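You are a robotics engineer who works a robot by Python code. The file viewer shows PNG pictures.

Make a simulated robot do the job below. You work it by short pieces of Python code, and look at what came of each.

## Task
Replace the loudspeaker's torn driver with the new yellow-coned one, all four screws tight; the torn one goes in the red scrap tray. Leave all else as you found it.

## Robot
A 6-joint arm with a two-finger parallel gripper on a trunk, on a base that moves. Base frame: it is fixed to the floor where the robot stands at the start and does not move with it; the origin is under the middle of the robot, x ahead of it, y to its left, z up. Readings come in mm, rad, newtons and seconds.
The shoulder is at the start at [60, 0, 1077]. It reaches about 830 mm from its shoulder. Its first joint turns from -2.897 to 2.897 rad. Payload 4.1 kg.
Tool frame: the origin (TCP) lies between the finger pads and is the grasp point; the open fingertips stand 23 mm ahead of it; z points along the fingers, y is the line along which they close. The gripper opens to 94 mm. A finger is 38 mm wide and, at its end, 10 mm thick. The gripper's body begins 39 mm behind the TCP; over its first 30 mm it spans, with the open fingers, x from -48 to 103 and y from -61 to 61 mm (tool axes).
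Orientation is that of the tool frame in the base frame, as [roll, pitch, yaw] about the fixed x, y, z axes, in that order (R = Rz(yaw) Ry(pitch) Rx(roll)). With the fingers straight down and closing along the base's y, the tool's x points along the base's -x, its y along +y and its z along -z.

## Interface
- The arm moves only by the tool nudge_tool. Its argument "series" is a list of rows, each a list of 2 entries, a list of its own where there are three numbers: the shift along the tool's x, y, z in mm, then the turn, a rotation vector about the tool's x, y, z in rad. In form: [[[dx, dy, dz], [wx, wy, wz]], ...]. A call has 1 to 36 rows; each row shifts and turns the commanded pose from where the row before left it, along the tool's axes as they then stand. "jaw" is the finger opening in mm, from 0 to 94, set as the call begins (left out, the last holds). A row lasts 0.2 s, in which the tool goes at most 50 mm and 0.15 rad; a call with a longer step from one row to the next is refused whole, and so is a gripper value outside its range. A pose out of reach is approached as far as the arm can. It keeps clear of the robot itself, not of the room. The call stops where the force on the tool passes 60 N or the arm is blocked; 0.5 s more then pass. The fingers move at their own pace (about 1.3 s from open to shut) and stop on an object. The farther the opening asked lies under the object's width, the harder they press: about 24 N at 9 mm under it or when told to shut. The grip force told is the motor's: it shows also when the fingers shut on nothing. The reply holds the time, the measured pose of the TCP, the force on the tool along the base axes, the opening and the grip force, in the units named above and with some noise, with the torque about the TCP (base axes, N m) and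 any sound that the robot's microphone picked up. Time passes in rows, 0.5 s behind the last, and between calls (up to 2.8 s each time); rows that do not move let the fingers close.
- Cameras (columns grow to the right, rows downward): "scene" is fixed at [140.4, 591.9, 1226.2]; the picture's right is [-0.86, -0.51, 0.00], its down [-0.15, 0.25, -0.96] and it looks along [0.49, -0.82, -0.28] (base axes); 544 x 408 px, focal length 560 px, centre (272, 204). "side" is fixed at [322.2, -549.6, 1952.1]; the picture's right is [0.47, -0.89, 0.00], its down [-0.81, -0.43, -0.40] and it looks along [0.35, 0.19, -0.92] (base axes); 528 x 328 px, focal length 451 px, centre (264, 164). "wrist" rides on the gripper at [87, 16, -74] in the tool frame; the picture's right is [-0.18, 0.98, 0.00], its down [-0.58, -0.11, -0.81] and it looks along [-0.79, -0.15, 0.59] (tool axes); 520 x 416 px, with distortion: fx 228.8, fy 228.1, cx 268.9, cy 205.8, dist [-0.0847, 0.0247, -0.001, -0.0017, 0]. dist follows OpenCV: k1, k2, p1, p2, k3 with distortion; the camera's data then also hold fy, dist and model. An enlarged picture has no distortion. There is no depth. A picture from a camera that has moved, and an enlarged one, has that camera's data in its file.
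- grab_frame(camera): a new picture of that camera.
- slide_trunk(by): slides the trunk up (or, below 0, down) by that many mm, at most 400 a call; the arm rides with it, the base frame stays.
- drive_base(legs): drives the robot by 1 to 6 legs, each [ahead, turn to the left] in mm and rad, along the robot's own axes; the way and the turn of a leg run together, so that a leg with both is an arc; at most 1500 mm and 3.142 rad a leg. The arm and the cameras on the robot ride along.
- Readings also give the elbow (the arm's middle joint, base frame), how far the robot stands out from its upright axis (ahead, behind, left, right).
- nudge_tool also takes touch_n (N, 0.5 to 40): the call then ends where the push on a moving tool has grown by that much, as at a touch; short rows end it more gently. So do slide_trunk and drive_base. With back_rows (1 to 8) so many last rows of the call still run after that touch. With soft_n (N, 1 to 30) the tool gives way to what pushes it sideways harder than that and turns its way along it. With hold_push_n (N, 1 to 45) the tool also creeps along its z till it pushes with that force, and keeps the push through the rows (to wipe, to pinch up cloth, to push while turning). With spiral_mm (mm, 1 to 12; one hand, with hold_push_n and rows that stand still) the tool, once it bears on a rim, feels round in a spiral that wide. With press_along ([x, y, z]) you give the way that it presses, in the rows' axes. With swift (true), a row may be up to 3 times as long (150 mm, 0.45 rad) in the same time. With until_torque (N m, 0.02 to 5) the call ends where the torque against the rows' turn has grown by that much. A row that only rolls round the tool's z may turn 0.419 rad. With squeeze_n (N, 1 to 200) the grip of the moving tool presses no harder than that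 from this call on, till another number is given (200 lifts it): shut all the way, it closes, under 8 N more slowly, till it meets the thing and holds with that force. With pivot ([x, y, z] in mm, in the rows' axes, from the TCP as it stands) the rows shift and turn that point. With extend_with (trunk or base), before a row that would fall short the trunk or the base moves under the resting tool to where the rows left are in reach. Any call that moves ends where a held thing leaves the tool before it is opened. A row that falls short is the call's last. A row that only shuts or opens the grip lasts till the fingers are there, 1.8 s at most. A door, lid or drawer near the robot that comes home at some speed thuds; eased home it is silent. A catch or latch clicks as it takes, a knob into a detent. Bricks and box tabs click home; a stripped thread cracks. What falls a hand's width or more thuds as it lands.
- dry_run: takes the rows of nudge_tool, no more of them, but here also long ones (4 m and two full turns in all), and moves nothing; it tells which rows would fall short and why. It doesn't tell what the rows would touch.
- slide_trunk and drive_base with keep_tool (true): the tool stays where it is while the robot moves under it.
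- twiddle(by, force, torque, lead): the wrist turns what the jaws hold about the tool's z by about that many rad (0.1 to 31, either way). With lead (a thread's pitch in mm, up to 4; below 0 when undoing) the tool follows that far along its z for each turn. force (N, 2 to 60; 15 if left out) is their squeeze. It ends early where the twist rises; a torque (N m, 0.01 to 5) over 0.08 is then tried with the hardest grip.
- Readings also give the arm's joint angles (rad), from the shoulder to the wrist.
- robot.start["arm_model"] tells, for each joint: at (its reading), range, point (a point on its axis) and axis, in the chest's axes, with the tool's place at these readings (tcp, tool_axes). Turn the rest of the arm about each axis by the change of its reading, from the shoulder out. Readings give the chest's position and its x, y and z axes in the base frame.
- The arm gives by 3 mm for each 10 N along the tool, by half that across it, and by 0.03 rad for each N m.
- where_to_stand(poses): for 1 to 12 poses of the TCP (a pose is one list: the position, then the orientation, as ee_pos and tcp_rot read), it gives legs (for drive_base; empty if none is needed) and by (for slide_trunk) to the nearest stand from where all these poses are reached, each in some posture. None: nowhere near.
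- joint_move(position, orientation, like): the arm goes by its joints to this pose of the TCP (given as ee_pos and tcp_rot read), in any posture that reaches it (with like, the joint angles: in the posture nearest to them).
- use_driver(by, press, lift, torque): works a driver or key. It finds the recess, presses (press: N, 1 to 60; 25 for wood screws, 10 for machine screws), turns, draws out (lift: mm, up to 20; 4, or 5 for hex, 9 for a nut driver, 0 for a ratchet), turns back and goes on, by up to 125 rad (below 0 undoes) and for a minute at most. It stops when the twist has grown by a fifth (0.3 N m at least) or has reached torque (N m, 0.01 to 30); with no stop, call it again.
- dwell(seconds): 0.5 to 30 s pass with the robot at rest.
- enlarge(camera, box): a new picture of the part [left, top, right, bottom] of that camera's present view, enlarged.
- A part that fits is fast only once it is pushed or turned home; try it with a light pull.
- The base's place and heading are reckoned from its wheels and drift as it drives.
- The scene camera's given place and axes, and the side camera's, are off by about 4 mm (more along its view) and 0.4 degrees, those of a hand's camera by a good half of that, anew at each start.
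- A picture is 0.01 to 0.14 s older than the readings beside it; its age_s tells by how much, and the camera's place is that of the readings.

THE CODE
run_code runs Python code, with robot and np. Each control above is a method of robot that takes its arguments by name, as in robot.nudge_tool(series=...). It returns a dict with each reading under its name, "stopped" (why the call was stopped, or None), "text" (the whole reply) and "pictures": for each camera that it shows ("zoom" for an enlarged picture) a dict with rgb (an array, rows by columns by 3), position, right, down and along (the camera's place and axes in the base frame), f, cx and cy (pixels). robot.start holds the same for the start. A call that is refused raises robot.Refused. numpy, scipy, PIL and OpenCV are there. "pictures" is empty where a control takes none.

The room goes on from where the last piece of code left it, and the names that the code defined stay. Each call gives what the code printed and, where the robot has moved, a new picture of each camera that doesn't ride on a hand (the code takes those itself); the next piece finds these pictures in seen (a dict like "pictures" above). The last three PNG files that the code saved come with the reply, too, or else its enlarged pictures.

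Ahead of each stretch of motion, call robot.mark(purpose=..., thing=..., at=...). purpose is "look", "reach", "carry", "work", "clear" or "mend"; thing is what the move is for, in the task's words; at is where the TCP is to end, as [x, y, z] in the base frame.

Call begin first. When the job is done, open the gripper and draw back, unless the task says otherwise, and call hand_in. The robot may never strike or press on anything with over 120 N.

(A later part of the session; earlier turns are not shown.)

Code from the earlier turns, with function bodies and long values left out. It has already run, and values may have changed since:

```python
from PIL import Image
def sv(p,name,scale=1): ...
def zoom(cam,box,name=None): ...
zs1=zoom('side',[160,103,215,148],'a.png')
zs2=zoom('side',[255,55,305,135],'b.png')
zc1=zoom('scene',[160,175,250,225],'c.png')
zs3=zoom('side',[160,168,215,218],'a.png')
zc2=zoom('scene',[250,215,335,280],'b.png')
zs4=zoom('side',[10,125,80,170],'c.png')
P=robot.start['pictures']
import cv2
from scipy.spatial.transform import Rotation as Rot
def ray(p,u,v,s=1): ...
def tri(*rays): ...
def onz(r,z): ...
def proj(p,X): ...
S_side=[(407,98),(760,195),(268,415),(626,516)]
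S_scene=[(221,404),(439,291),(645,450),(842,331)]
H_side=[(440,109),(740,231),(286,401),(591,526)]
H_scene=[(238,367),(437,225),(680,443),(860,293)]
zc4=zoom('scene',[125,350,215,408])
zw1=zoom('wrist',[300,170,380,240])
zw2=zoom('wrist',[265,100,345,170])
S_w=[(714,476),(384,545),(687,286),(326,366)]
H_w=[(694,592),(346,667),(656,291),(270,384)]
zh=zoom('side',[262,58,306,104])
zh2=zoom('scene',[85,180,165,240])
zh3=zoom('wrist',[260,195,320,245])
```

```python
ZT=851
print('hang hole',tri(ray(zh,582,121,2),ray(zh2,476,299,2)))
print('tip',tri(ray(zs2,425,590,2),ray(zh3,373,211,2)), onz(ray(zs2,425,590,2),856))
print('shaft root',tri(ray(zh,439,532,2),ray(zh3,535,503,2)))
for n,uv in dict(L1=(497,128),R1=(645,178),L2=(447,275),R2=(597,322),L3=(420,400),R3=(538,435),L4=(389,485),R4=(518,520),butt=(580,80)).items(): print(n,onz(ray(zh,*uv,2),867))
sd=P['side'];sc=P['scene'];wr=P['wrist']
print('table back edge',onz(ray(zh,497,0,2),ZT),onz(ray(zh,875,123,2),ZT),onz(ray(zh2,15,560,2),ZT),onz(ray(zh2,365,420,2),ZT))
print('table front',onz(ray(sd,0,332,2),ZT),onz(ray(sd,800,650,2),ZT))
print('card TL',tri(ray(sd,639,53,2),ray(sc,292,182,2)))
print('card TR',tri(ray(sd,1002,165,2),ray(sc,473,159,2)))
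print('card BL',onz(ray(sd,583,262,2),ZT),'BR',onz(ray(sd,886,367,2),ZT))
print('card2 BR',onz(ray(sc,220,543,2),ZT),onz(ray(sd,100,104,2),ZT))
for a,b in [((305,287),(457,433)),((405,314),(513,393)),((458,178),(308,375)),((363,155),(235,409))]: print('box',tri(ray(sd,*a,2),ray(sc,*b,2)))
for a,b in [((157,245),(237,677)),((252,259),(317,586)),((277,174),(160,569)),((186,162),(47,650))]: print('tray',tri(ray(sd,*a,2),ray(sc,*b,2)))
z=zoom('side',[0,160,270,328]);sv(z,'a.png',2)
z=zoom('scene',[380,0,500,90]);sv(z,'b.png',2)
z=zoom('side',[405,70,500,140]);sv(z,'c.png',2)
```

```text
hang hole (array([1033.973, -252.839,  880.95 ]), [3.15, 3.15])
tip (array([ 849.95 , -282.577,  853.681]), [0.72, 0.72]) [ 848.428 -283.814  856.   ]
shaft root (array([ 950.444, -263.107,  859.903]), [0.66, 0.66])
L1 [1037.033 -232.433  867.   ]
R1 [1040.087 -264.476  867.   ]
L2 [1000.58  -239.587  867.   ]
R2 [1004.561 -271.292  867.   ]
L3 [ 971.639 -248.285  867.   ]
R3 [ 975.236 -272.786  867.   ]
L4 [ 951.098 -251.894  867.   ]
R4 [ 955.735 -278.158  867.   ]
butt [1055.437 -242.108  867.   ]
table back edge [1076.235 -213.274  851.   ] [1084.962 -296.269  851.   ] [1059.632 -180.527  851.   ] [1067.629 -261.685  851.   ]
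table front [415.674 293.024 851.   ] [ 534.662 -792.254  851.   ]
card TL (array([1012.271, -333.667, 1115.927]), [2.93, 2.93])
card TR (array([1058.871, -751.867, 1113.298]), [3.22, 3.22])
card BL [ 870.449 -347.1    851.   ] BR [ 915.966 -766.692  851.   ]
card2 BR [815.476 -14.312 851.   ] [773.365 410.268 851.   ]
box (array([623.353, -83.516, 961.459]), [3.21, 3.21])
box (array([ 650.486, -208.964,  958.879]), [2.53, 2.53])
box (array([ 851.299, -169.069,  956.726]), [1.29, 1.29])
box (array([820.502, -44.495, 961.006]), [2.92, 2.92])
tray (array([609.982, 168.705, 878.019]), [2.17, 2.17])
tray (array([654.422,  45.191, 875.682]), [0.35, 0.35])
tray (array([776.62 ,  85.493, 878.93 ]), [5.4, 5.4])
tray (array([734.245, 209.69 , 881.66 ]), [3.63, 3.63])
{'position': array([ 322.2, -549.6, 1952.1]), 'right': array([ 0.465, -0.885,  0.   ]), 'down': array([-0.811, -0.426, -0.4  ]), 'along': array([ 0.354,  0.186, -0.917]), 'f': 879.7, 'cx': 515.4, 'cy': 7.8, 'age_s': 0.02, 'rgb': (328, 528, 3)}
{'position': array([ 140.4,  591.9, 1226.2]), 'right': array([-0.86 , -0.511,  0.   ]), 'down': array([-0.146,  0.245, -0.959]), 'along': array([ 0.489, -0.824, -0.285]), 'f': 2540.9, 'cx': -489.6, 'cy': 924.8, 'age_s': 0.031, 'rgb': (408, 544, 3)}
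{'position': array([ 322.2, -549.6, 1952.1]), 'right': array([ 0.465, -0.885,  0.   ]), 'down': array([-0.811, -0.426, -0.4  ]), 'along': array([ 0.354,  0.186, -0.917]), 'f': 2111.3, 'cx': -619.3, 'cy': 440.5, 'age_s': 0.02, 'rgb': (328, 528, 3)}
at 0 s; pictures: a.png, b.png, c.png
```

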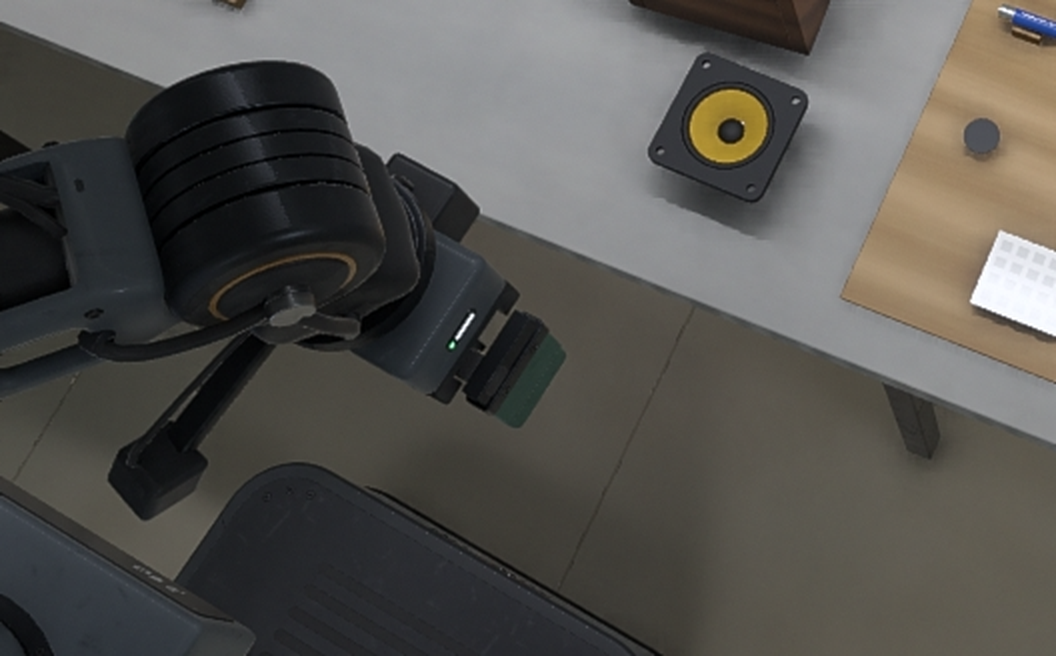

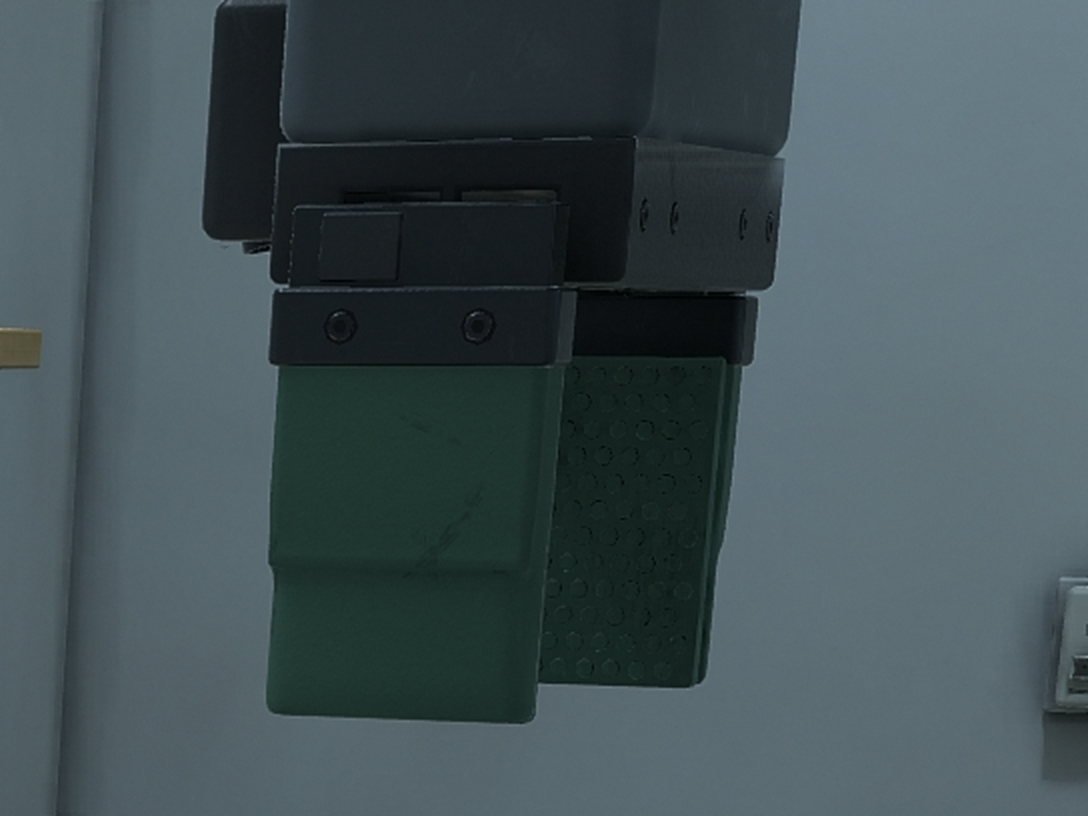

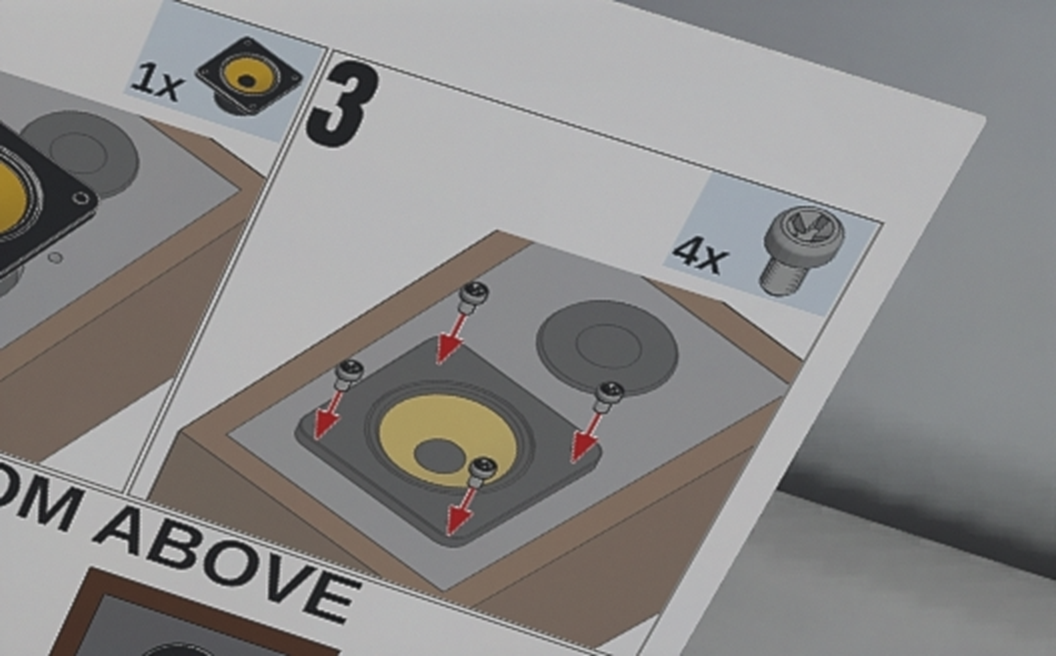

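```python
z=zoom('side',[0,160,270,328])
for zz in (850,916,1000): print('platform corner',zz,onz(ray(z,252,628,2),zz),onz(ray(z,0,478,2),zz))
print('leg foot',onz(ray(z,922,455,2),0), tri(ray(z,922,455,2),ray(wr,527,37,2)))
for zz in (200,300,400): print('base',zz,onz(ray(z,340,475,2),zz),onz(ray(z,640,650,2),zz),onz(ray(z,178,578,2),zz))
dn=[np.pi,0,np.pi]
print(robot.where_to_stand(poses=[[743,-157,990]+dn,[743,-157,1070]+dn,[690,125,920]+dn,[503,264,886]+dn,[571,-200,910]+dn])['text'])
print(robot.where_to_stand(poses=[[1020,-252,876]+dn,[743,-157,1150]+dn])['text'])
for i in range(4):
    r=robot.grab_frame(camera='wrist');print(r['text'][:300], r['pictures']['wrist']['position'],r['pictures']['wrist']['along'])
print(r.keys())
zf1=zoom('wrist',[130,135,230,215]);sv(zf1,'a.png',2)
zf2=zoom('wrist',[320,105,420,185]);sv(zf2,'b.png',2)
z=zoom('side',[35,0,195,100]);sv(z,'c.png',2)
```

```text
{'position': array([ 322.2, -549.6, 1952.1]), 'right': array([ 0.465, -0.885,  0.   ]), 'down': array([-0.811, -0.426, -0.4  ]), 'along': array([ 0.354,  0.186, -0.917]), 'f': 879.7, 'cx': 515.4, 'cy': 7.8, 'age_s': 0.02, 'rgb': (328, 528, 3)}
platform corner 850 [ 182.052 -101.231  850.   ] [180.153  89.707 850.   ]
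platform corner 916 [ 190.445 -128.082  916.   ] [188.66   51.421 916.   ]
platform corner 1000 [ 201.127 -162.256 1000.   ] [ 199.486    2.695 1000.   ]
leg foot [ 557.653 -291.671    0.   ] (array([ 558.136, -291.551,    2.169]), [0.84, 0.84])
base 200 [252.802 175.102 200.   ] [ 253.062 -171.42   200.   ] [102.845 253.749 200.   ]
base 300 [256.763 133.74  300.   ] [ 257.008 -193.005  300.   ] [115.364 207.898 300.   ]
base 400 [260.724  92.378 400.   ] [ 260.954 -214.589  400.   ] [127.884 162.048 400.   ]
legs: [[225.0, 0.0]]
by: 0.0
legs: [[450.0, 0.0], [0.0, 0.262]]
by: -200.0
taken [ 274.7 -213.  1270.2] [ 0.793 -0.149 -0.591]
taken [ 274.7 -213.  1270.2] [ 0.793 -0.149 -0.591]
taken [ 274.7 -213.  1270.2] [ 0.793 -0.149 -0.591]
taken [ 274.7 -213.  1270.2] [ 0.793 -0.149 -0.591]
dict_keys(['stopped', 'text', 'taken', 'pictures'])
{'position': array([ 274.7, -213. , 1270.2]), 'right': array([ 0.184,  0.983, -0.001]), 'down': array([ 0.581, -0.108,  0.807]), 'along': array([ 0.793, -0.149, -0.591]), 'f': 1139.3, 'cx': 714.1, 'cy': 367.2, 'age_s': 0.047, 'rgb': (417, 520, 3)}
{'position': array([ 274.7, -213. , 1270.2]), 'right': array([ 0.184,  0.983, -0.001]), 'down': array([ 0.581, -0.108,  0.807]), 'along': array([ 0.793, -0.149, -0.591]), 'f': 1104.2, 'cx': -248.0, 'cy': 515.1, 'age_s': 0.047, 'rgb': (417, 520, 3)}
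{'position': array([ 322.2, -549.6, 1952.1]), 'right': array([ 0.465, -0.885,  0.   ]), 'down': array([-0.811, -0.426, -0.4  ]), 'along': array([ 0.354,  0.186, -0.917]), 'f': 1477.9, 'cx': 752.7, 'cy': 537.9, 'age_s': 0.02, 'rgb': (328, 528, 3)}
at 0 s; pictures: scene, side, a.png, b.png, c.png
```

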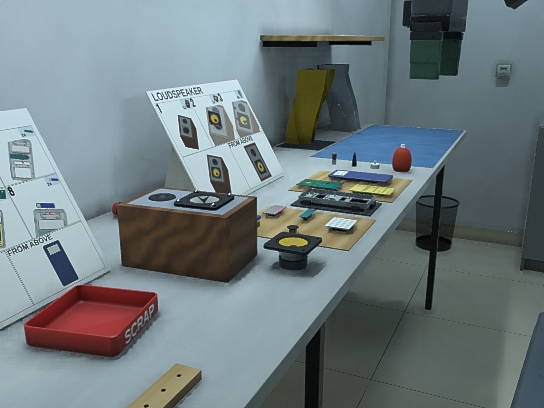

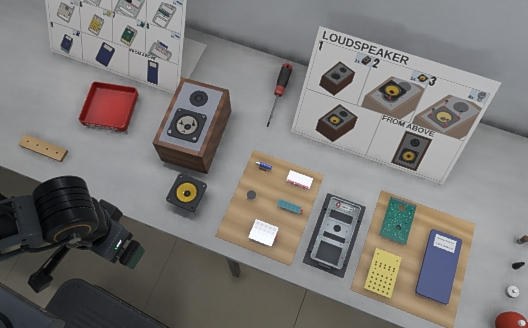

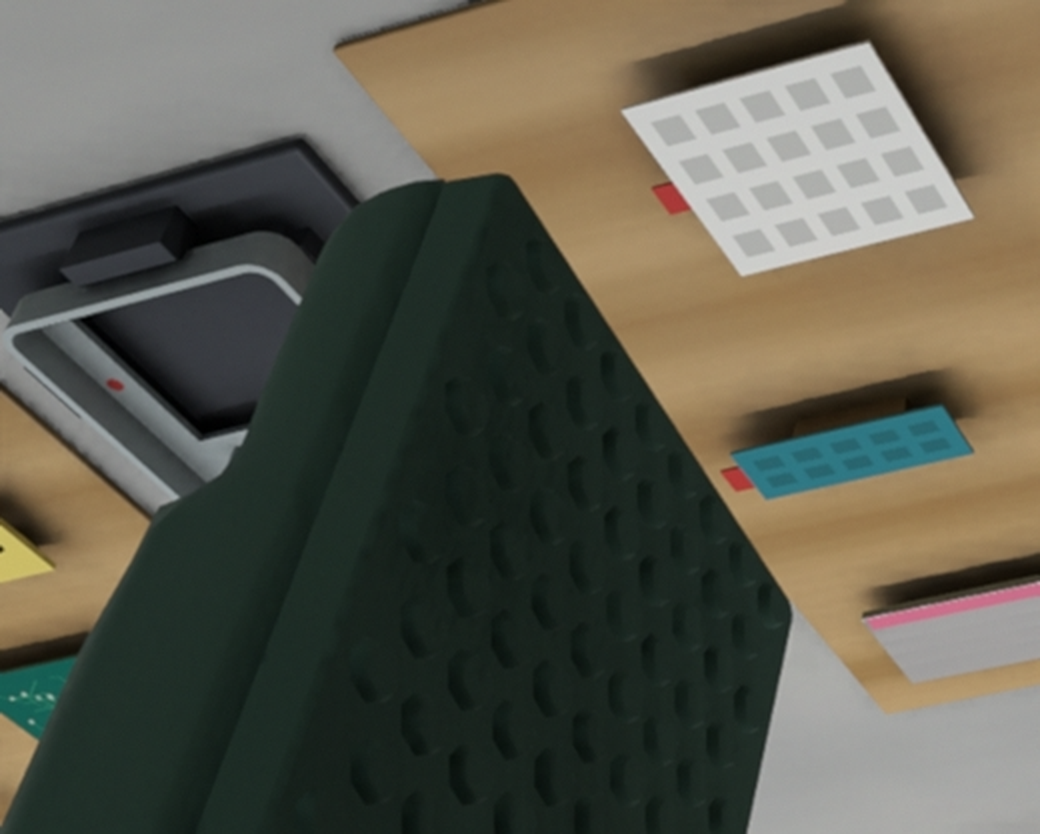

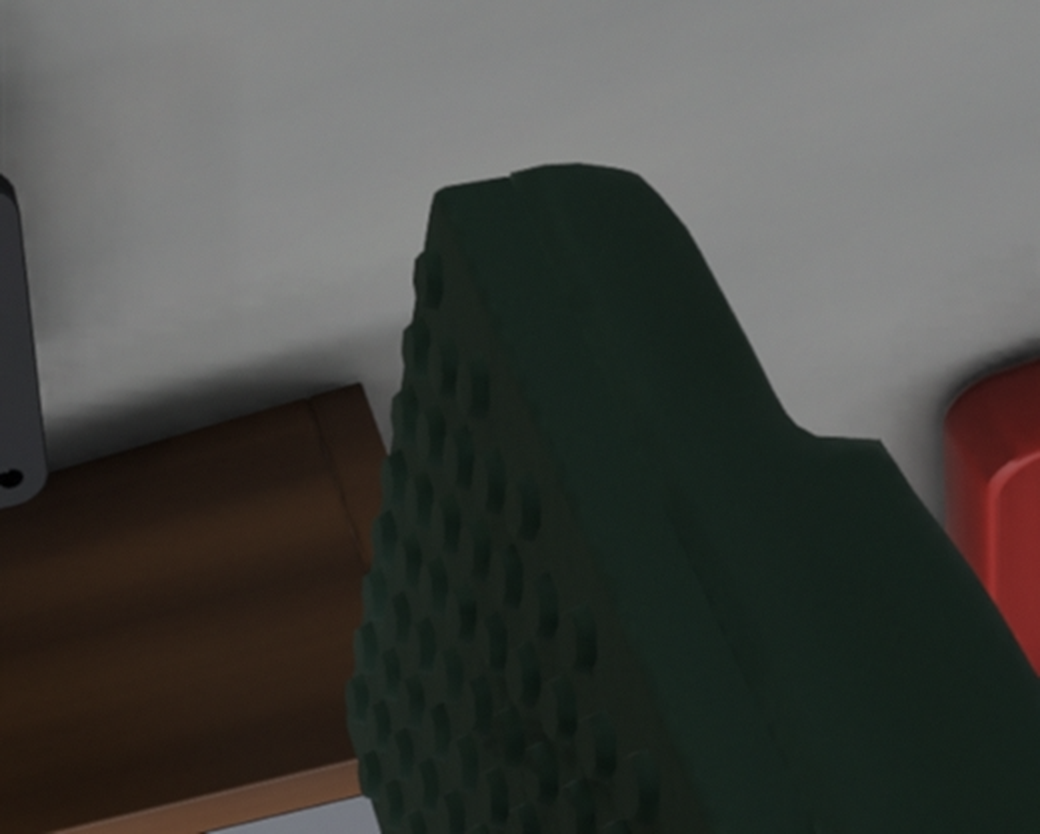

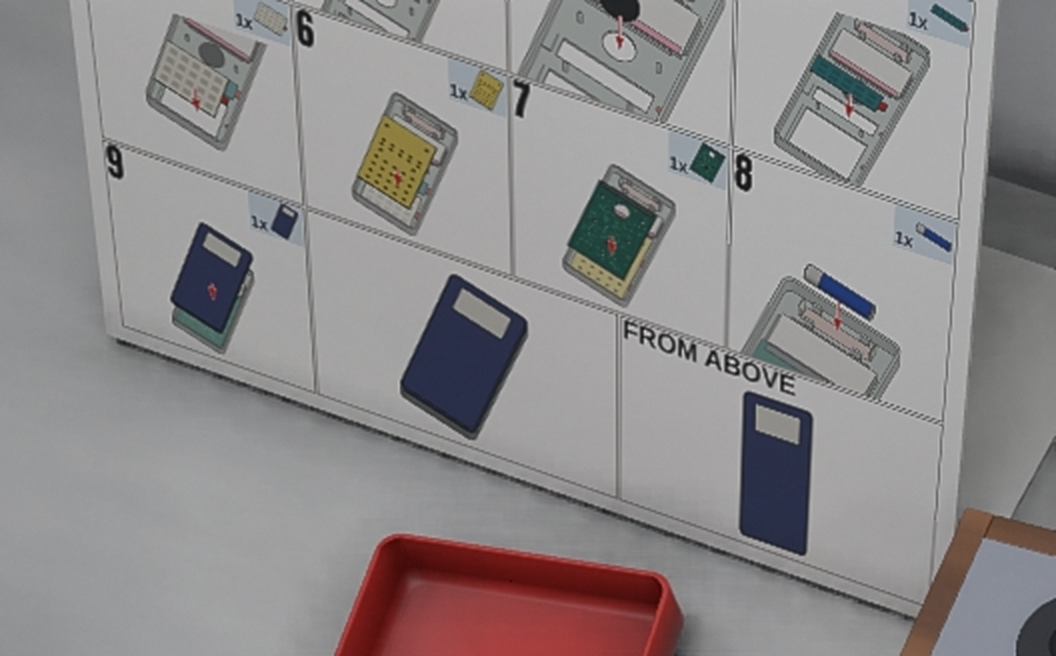

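```python
def RM(rpy): return Rot.from_euler('xyz',rpy).as_matrix()
st=robot.start
p0=np.array(st['ee_pos']);R0=RM(st['tcp_rot'])
print(st['ee_pos'],st['tcp_rot'],st['joint angles'])
print('cam in tool',R0.T@(wr['position']-p0),R0.T@wr['right'],R0.T@wr['down'],R0.T@wr['along'])
print(repr(wr['along'].tolist()))
for z,uv in ((zf1,(512,174)),(zf1,(793,612)),(zf2,(435,188)),(zf2,(352,715))):
    o,d=ray(z,*uv,2);o=R0.T@(o-p0);d=R0.T@d
    print(onz((o,d),23))
AM=st['arm_model']
def fk(q,chest=None,axes=None):
    p=np.array(AM['tcp'],float);R=np.array(AM['tool_axes'],float).T
    for i in range(6,-1,-1):
        a=np.array(AM['axis'][i],float)
        if np.linalg.norm(a)<.5: continue
        a/=np.linalg.norm(a);Q=Rot.from_rotvec(a*(q[i]-AM['at'][i])).as_matrix();c=np.array(AM['point'][i])
        p=c+Q@(p-c);R=Q@R
    if chest is not None:
        A=np.array(axes).T;p=np.array(chest)+A@p;R=A@R
    return p,R
print(fk(st['joint angles'],st['chest position'],st['chest axes']))
for i,b in enumerate([(203,194,221,208),(222,190,238,202)]):
    pass
za=zoom('scene',[165,178,255,228])
im=Image.fromarray(za['rgb']);c=proj(za,[668.4,-106.3,969.7]);print(c)
o,d=ray(zc1,645,462,2);c=proj(za,o+d*900)
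im.crop((int(c[0])-50,int(c[1])-30,int(c[0])+50,int(c[1])+50)).resize((1000,800),Image.BICUBIC).save('a.png')
zb=zoom('side',[450,75,500,115]);sv(zb,'b.png',2)
```

```text
[363.5, -232.6, 1196.8] [-3.141, 0.0, -3.141] [0.651, 0.019, 0.0, 1.702, 0.0, 1.419, -0.651]
cam in tool [ 88.788  19.609 -73.412] [-0.185  0.983  0.   ] [-0.581 -0.109 -0.807] [-0.793 -0.15   0.591]
[0.7928, -0.1494, -0.5909]
[ 18.488 -43.654  23.   ]
[-19.136 -43.879  23.   ]
[19.154 52.472 23.   ]
[-17.799  52.837  23.   ]
(array([ 362.944, -231.341, 1195.573]), array([[-1.   , -0.   ,  0.001],
       [-0.   ,  1.   , -0.001],
       [-0.001, -0.001, -1.   ]]))
{'position': array([ 140.4,  591.9, 1226.2]), 'right': array([-0.86 , -0.511,  0.   ]), 'down': array([-0.146,  0.245, -0.959]), 'along': array([ 0.489, -0.824, -0.285]), 'f': 3387.8, 'cx': 646.8, 'cy': 210.0, 'age_s': 0.031, 'rgb': (408, 544, 3)}
[282.959 201.968]
{'position': array([ 322.2, -549.6, 1952.1]), 'right': array([ 0.465, -0.885,  0.   ]), 'down': array([-0.811, -0.426, -0.4  ]), 'along': array([ 0.354,  0.186, -0.917]), 'f': 3694.8, 'cx': -1466.2, 'cy': 729.8, 'age_s': 0.02, 'rgb': (328, 528, 3)}
at 0 s; pictures: a.png, b.png
```

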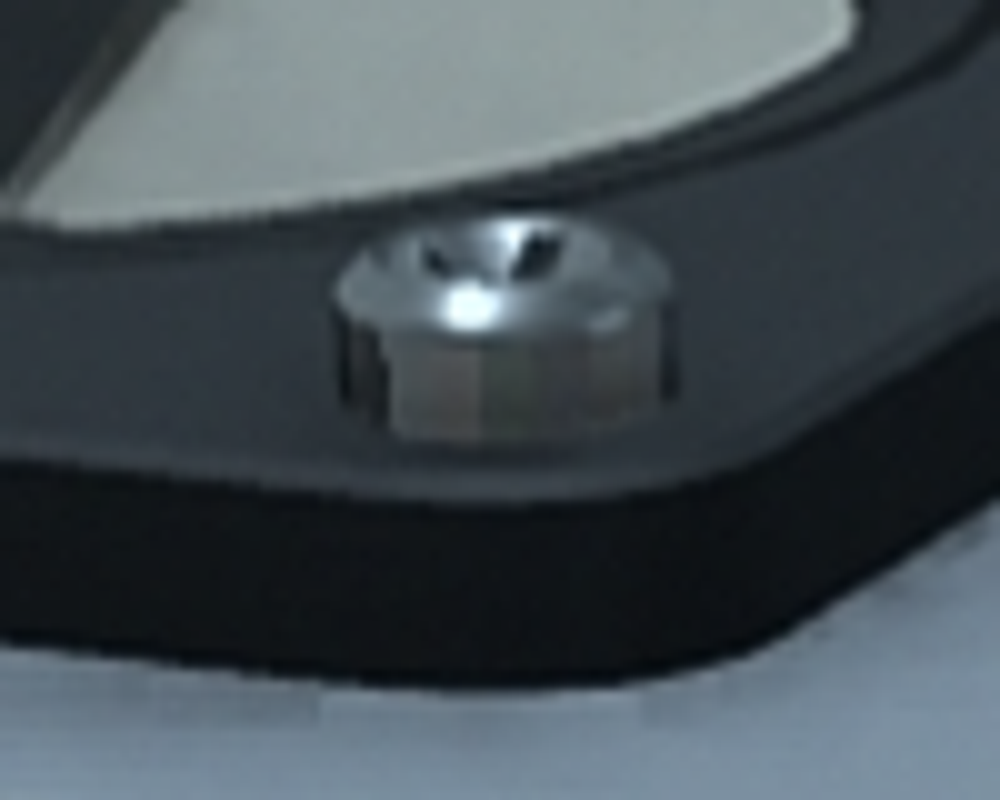

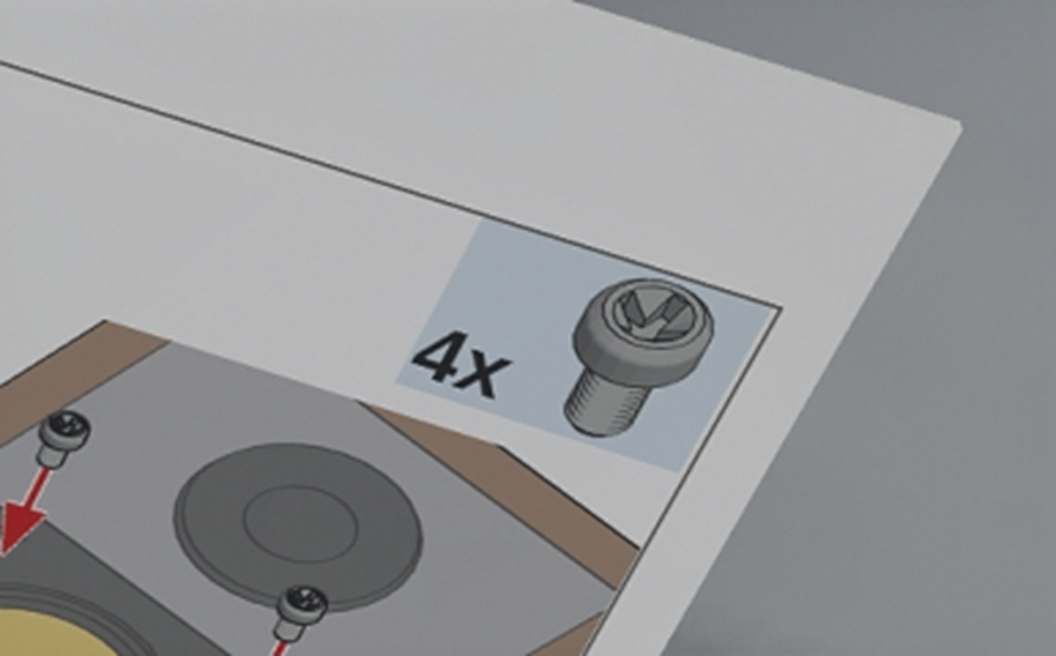

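```python
LOG=[]
def show(r):
    print(r['text'].replace('\n',' | '))
robot.mark(purpose='reach',thing="loudspeaker's screws",at=[568,-232,1197])
r=robot.drive_base(legs=[[205,0]]);show(r);LOG.append(r)
w=robot.grab_frame(camera='wrist')['pictures']['wrist'];sv(w,'a.png',2)
print(w['position'],w['along'],fk(r['joint angles'],r['chest position'],r['chest axes'])[0])
```

```text
t: 1.8 | ee_pos: [569.2, -231.7, 1197.2] | tcp_rot: [-3.141, 0.0, -3.14] | force: [0.0, 0.1, 0.7] | ft_torque: [0.02, 0.0, -0.02] | gripper_width: 93.8 | finger_force: 0.1 | joint angles: [0.651, 0.019, 0.0, 1.702, 0.0, 1.419, -0.651] | elbow: [301.0, -26.3, 1386.4] | trunk travel left (down, up): [-507.0, 83.0] | robot x, y, heading: [204.8, 1.9, -0.003] | stands out: [415.0, 255.0, 272.0, 292.0] | chest position: [205.2, -1.3, 1076.6] | chest axes: [[1.0, 0.0019, -0.0004], [-0.0019, 1.0, 0.0], [0.0004, 0.0, 1.0]]
[ 481.7 -212.9 1269.1] [ 0.792 -0.147 -0.592] [ 568.731 -231.451 1196.328]
at 2 s; pictures: scene, side, a.png
```

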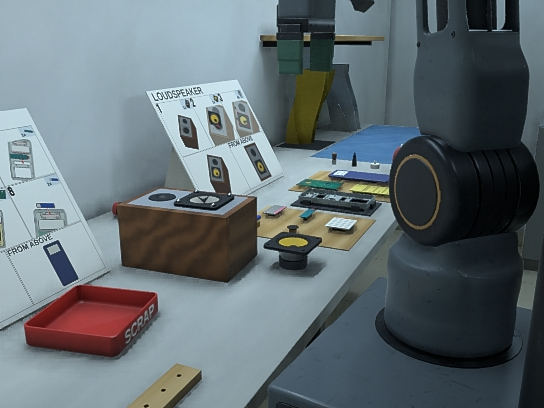

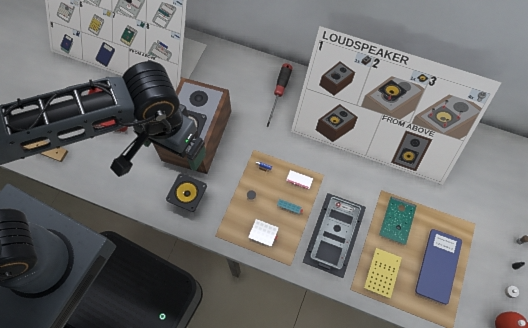

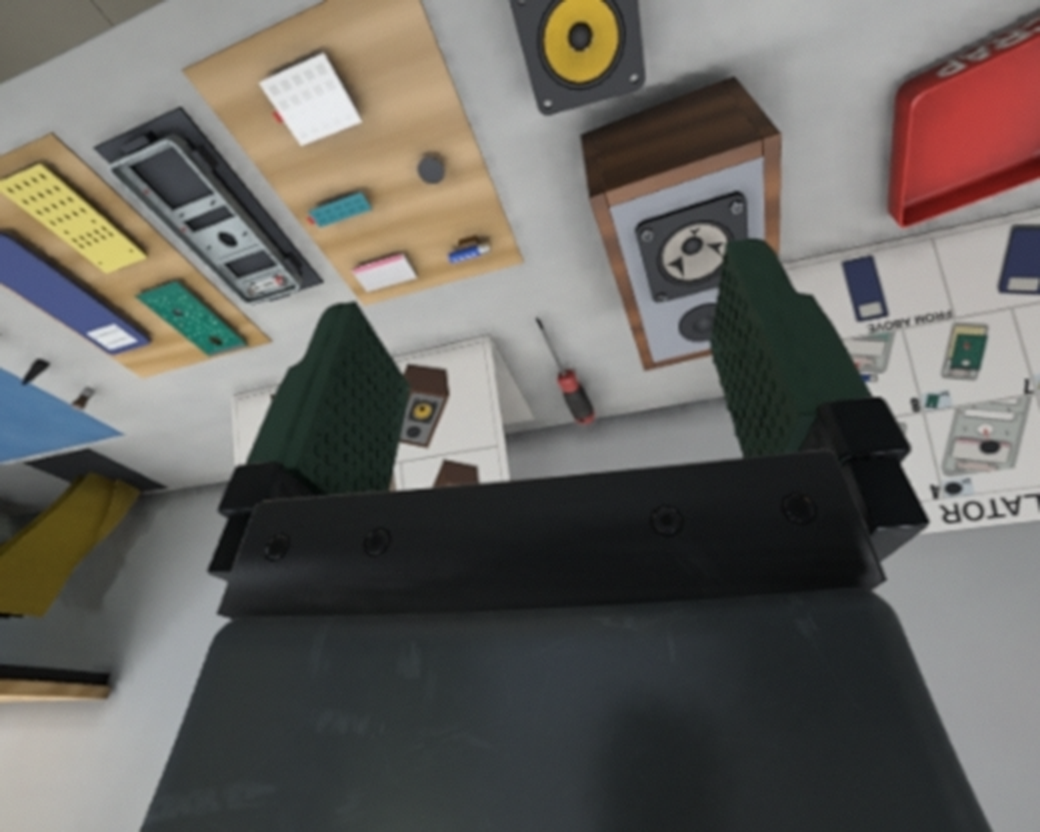

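```python
zA=zoom('wrist',[300,80,390,160]);zA2=zoom('wrist',[245,0,335,70])
CH=np.array([205.1,-0.9,1076.4]);TR0=83.0
D=np.diag([-1.,1,-1])
def Rdown(yaw): return Rot.from_euler('z',yaw).as_matrix()@D
def pose(r=None):
    r=r or LOG[-1]
    return fk(r['joint angles'],CH+np.array([0,0,TR0-r['trunk travel left (down, up)'][1]]),np.eye(3))
def yawtilt(R):
    M=R@D;y=np.arctan2(M[1,0],M[0,0]);return y,R[:2,2]
def brief(r):
    p,R=pose(r);y,t=yawtilt(R)
    print(f"t={r['t']} fk={p.round(2)} yaw={y:.3f} tilt={t.round(4)} ee={r['ee_pos']} F={r['force']} T={r['ft_torque']} w={r['gripper_width']} ff={r['finger_force']} q={r['joint angles']} trunk={r['trunk travel left (down, up)'][1]} stopped={r['stopped']}")
    known=('t:','ee_pos','tcp_rot','force:','ft_torque','gripper_width','finger_force','joint angles','elbow','trunk travel','robot x','stands out','chest ')
    ex=[l for l in r['text'].split('\n') if not l.startswith(known)]
    if ex: print('   ',ex)
def rows_path(pts,yaw=None,vmax=42,acc=16,rad=25,R1=None,turn=(0,1)):
    p,R=pose()
    if R1 is None: R1=Rdown(yawtilt(R)[0] if yaw is None else yaw)
    W=[p]+[np.array(a,float) for a in pts]
    C=[W[0]]
    for i in range(1,len(W)-1):
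        a,b,c=W[i-1:i+2];la=np.linalg.norm(b-a);lc=np.linalg.norm(c-b)
        s=b+(a-b)/la*min(rad,la/2);e=b+(c-b)/lc*min(rad,lc/2)
        for t in np.linspace(0,1,12): C.append((1-t)**2*s+2*t*(1-t)*b+t*t*e)
    C.append(W[-1]);C=np.array(C)
    S=np.r_[0,np.cumsum(np.linalg.norm(np.diff(C,axis=0),axis=1))]+np.arange(len(C))*1e-9;L=S[-1]
    rv=Rot.from_matrix(R1@R.T).as_rotvec();ang=np.linalg.norm(rv)
    for n in range(1,200):
        k=np.arange(n);v=np.minimum(vmax,acc*(np.minimum(k,n-1-k)+.5))
        if v.sum()<L: continue
        u=np.cumsum(v)/v.sum();g=np.clip((u-turn[0])/(turn[1]-turn[0]),0,1)
        if np.max(np.diff(np.r_[0,g]))*ang<=0.145: break
    rows=[];pp,RR=p,R
    for ui,gi in zip(u,g):
        q=np.array([np.interp(ui*L,S,C[:,j]) for j in range(3)]);Q=Rot.from_rotvec(rv*gi).as_matrix()@R
        rows.append([(RR.T@(q-pp)).tolist(),Rot.from_matrix(RR.T@Q).as_rotvec().tolist()]);pp,RR=q,Q
    return rows
Z0=[[0,0,0],[0,0,0]]
def nudge(rows,**k):
    r=robot.nudge_tool(series=rows,**k);LOG.append(r);brief(r);return r
def go(pts,yaw=None,vmax=42,acc=16,rad=25,still=0,R1=None,turn=(0,1),**k):
    return nudge(rows_path(pts,yaw,vmax,acc,rad,R1,turn)+[Z0]*still,**k)
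YC=np.radians(10.6)
robot.mark(purpose='reach',thing='near right screw',at=[680,-168,990])
r=go([[680,-168.5,1075],[680,-168.5,1020]],yaw=YC,jaw=24)
w=robot.grab_frame(camera='wrist')['pictures']['wrist'];sv(w,'a.png',2)
sv(zA,'b.png',2)
```

```text
{'position': array([ 481.7, -212.9, 1269.1]), 'right': array([0.182, 0.983, 0.001]), 'down': array([ 0.582, -0.108,  0.806]), 'along': array([ 0.792, -0.147, -0.592]), 'f': 1112.9, 'cx': -125.1, 'cy': 641.7, 'age_s': 0.037, 'rgb': (417, 520, 3)}
{'position': array([ 481.7, -212.9, 1269.1]), 'right': array([0.182, 0.983, 0.001]), 'down': array([ 0.582, -0.108,  0.806]), 'along': array([ 0.792, -0.147, -0.592]), 'f': 1203.5, 'cx': 139.5, 'cy': 1153.2, 'age_s': 0.037, 'rgb': (417, 520, 3)}
t=4.0 fk=[ 679.57 -169.48 1019.87] yaw=0.181 tilt=[-0.004  0.004] ee=[680.1, -168.0, 1021.2] F=[0.2, -0.6, 0.1] T=[-0.02, -0.01, 0.01] w=23.9 ff=0.2 q=[0.387, 0.375, 0.0, 1.784, 0.002, 0.988, -0.569] trunk=83.0 stopped=None
    ["joints allow a turn about the tool's z of: [3.491, -2.443]"]
at 4 s; pictures: scene, side, a.png, b.png
```

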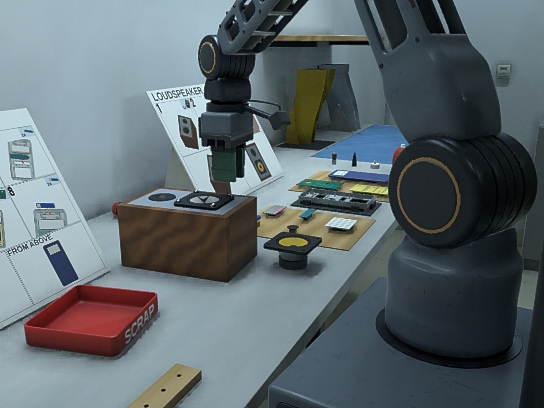

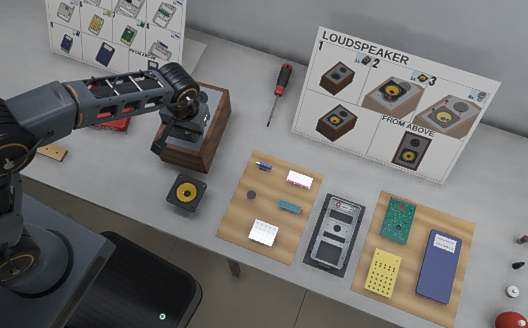

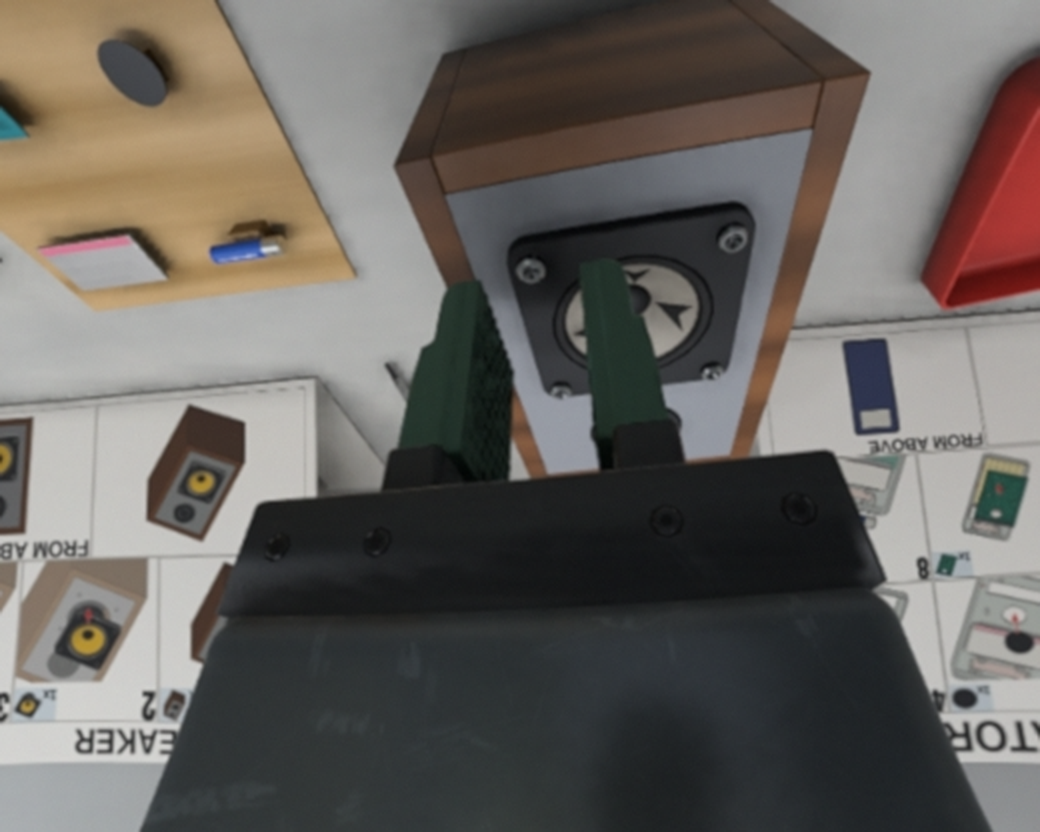

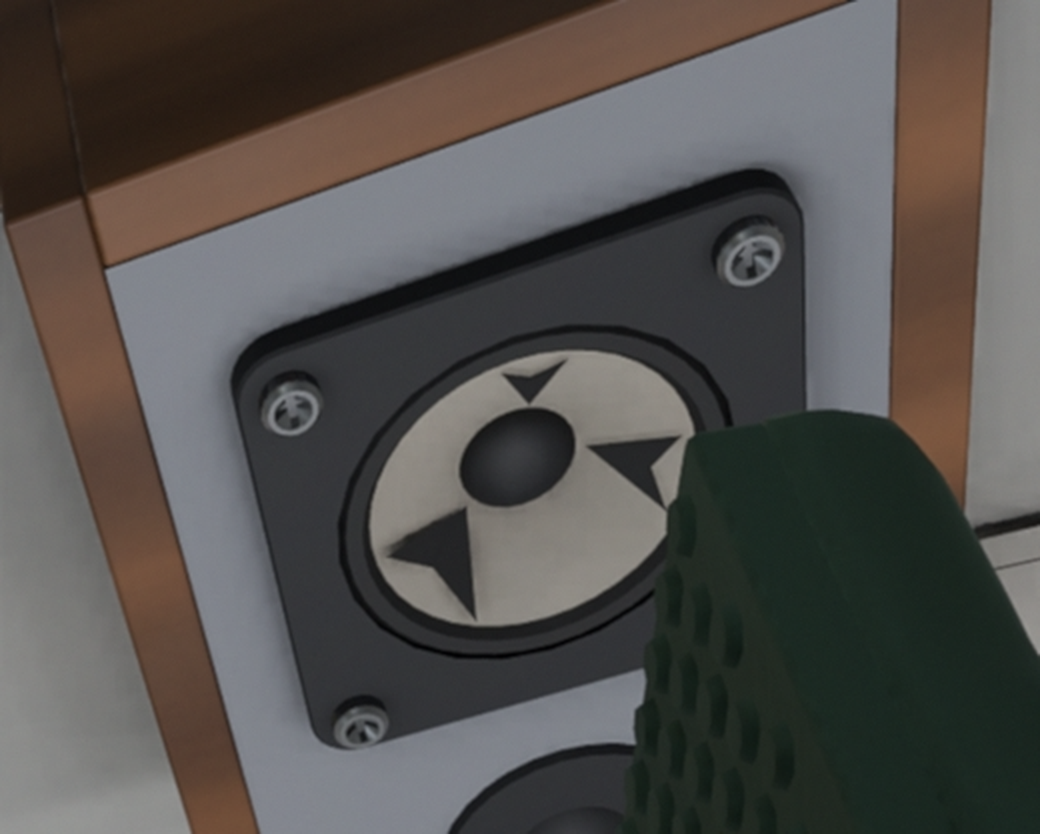

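```python
print(r['tcp_rot'],r['chest position'],r['chest axes'])
def zoom(cam,box,name=None,s=2):
    p=robot.enlarge(camera=cam,box=[float(b) for b in box])['pictures']['zoom']
    p['log']=LOG[-1]
    if name: sv(p,name,s)
    return p
zB=zoom('wrist',[222,120,322,205],'a.png')
zB2=zoom('wrist',[305,105,405,200],'b.png')
zB3=zoom('scene',[170,140,270,215],'c.png')
for z in (zB,zB2): print(z['f'],z['cx'],z['cy'],z['position'],z['along'])
```

```text
[3.139, -0.004, -2.961] [206.7, -0.8, 1076.1] [[1.0, 0.0018, 0.0], [-0.0018, 1.0, -0.0001], [0.0, 0.0001, 1.0]]
1102.6 244.2 421.0 [ 591.5 -167.6 1093.8] [ 0.802  0.002 -0.597]
957.8 -114.0 441.6 [ 591.5 -167.6 1093.8] [ 0.802  0.002 -0.597]
at 4 s; pictures: a.png, b.png, c.png
```

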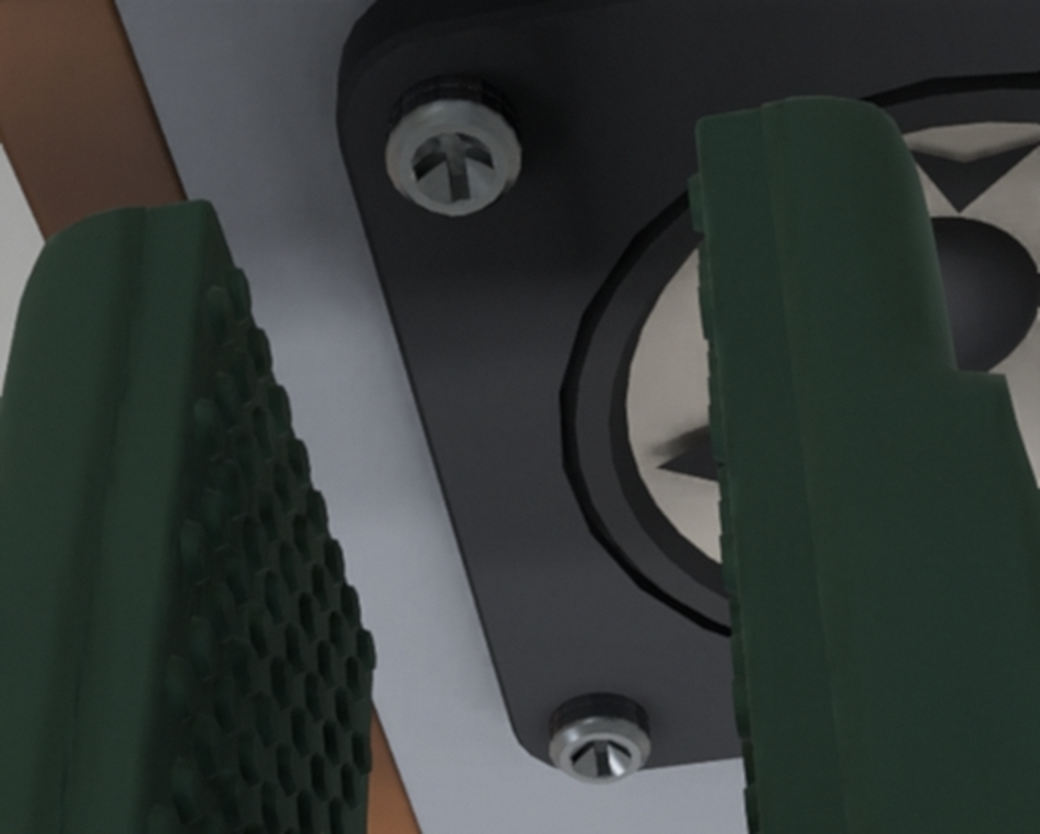

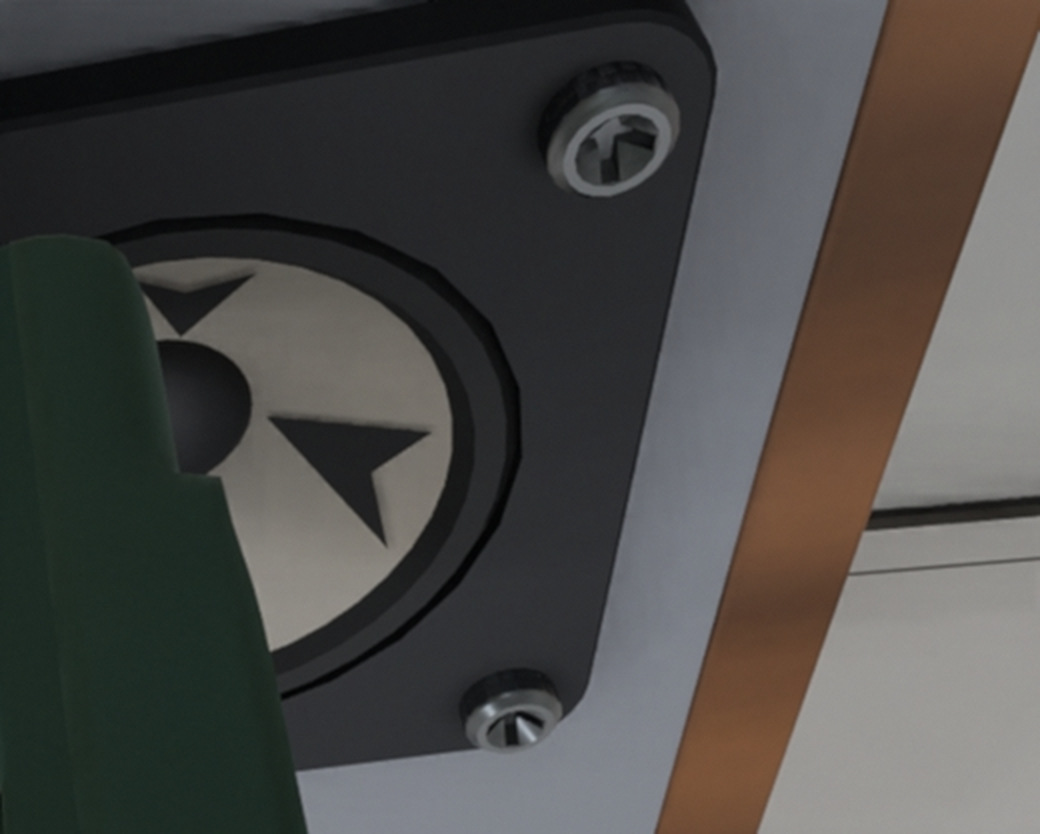

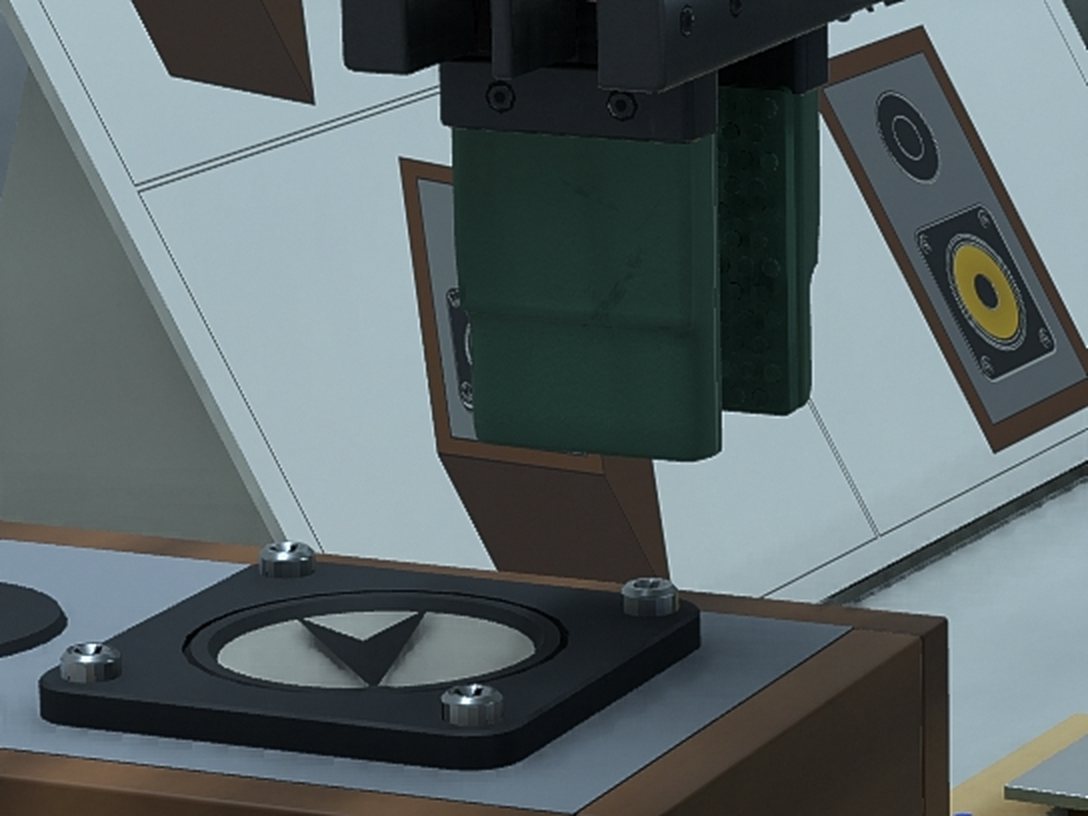

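```python
from scipy.optimize import least_squares
def camR(p): return np.array([p['right'],p['down'],p['along']]).T
Rs=[RM(st['tcp_rot']).T@camR(wr),RM(LOG[0]['tcp_rot']).T@camR(zA),RM(LOG[1]['tcp_rot']).T@camR(zB)]
RC0=Rot.from_matrix(Rs).mean().as_matrix()
for l,p in ((st,wr),(LOG[0],zA),(LOG[1],zB)): print(RM(l['tcp_rot']).T@(p['position']-np.array(l['ee_pos'])))
def nrm(z,u,v,s=2): return np.array([(u/s-z['cx'])/z['f'],(v/s-z['cy'])/z['f']])
def pn(tc,RC,Xt):
    v=RC.T@(np.array(Xt)-tc);return v[:2]/v[2]
SQ=np.array([[32,32,0],[32,-32,0],[-32,32,0],[-32,-32,0.]]) # FL FR NL NR
def Rz(a): return Rot.from_euler('z',a).as_matrix()
fing=[(zf1,(512,174),1,-1,93.8,1),(zf1,(793,612),-1,-1,93.8,1),(zf2,(435,188),1,1,93.8,1),(zf2,(352,715),-1,1,93.8,.15),(zB,(208,200),1,-1,23.9,1),(zB,(697,118),1,1,23.9,1),(zB,(370,650),-1,-1,23.9,.15),(zA,(690,435),1,1,93.8,1)]
poses=[fk(st['joint angles'],[0,-.5,1076.4],np.eye(3)),pose(LOG[0]),pose(LOG[1])]
scr=[(0,zw1,i,S_w[i]) for i in range(4)]+[(1,zA,3,(293,411)),(1,zA,2,(748,259)),(1,zA,1,(362,730))]+[(2,zB,3,(454,168)),(2,zB,1,(601,759)),(2,zB2,2,(617,149)),(2,zB2,0,(515,728))]
def res(x):
    tc=x[:3];RC=Rot.from_rotvec(x[3:6]).as_matrix()@RC0;o=[]
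    for z,uv,sx,sy,w,wt in fing: o+=list((pn(tc,RC,[sx*x[6],sy*(w/2+x[7]),23])-nrm(z,*uv))*z['f']*wt/1.0)
    for k,z,i,uv in scr:
        p,R=poses[k]
        if k<2: p=p+x[13+6*k:16+6*k];R=Rot.from_rotvec(x[16+6*k:19+6*k]).as_matrix()@R
        X=x[8:11]+Rz(x[11])@SQ[i]*x[12]
        o+=list((pn(tc,RC,R.T@(X-p))-nrm(z,*uv))*z['f']/.7)
    o+=list(x[3:6]/.005)+[(x[12]-1)/.005]+list(x[13:16]/3)+list(x[16:19]/.002)+list(x[19:22]/.7)+list(x[22:25]/.001)
    return np.array(o)
x0=np.r_[87,16,-74,0,0,0,18.5,.5,705.6,-131,970,YC,1,np.zeros(12)]
s=least_squares(res,x0,x_scale='jac');print(s.x);print(s.fun.round(1));print(np.sqrt(np.diag(np.linalg.inv(s.jac.T@s.jac))))
TC=s.x[:3];RC=Rot.from_rotvec(s.x[3:6]).as_matrix()@RC0
SCR=s.x[8:11]+(Rz(s.x[11])@SQ.T).T*s.x[12];print(SCR)
```

```text
[ 88.788  19.609 -73.412]
[ 87.47   18.897 -71.911]
[ 87.377  16.494 -72.209]
[  87.835   15.135  -73.083   -0.001    0.001    0.006   18.572    0.963  707.159 -135.854  969.825    0.185    0.998    1.247   -1.379    0.116
    0.      -0.001   -0.001    0.027   -0.132    0.299    0.       0.      -0.   ]
[-1.7  0.3  0.6 -0.6 -0.  -0.  -0.3  0.4  1.1 -0.2  1.1  0.6  0.2  0.6 -0.9 -0.3 -0.3  1.1  0.2 -0.3 -0.2 -0.7  0.3  0.  -0.7  0.5  1.   0.2 -0.5
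 -0.7 -0.1  0.   0.  -0.4 -0.4  0.1  0.6  0.3 -0.3  0.3  1.2 -0.4  0.4 -0.5  0.   0.1 -0.3 -0.3  0.  -0.2  0.4  0.1  0.1 -0.2]
[0.31  0.258 0.29  0.002 0.002 0.001 0.114 0.102 0.528 0.17  0.575 0.002 0.004 1.568 0.988 1.352 0.002 0.002 0.002 0.485 0.449 0.571 0.001 0.001
 0.001]
[[ 732.678  -98.589  969.825]
 [ 744.424 -161.373  969.825]
 [ 669.894 -110.336  969.825]
 [ 681.641 -173.119  969.825]]
at 4 s; pictures: none, as the robot has not moved
```

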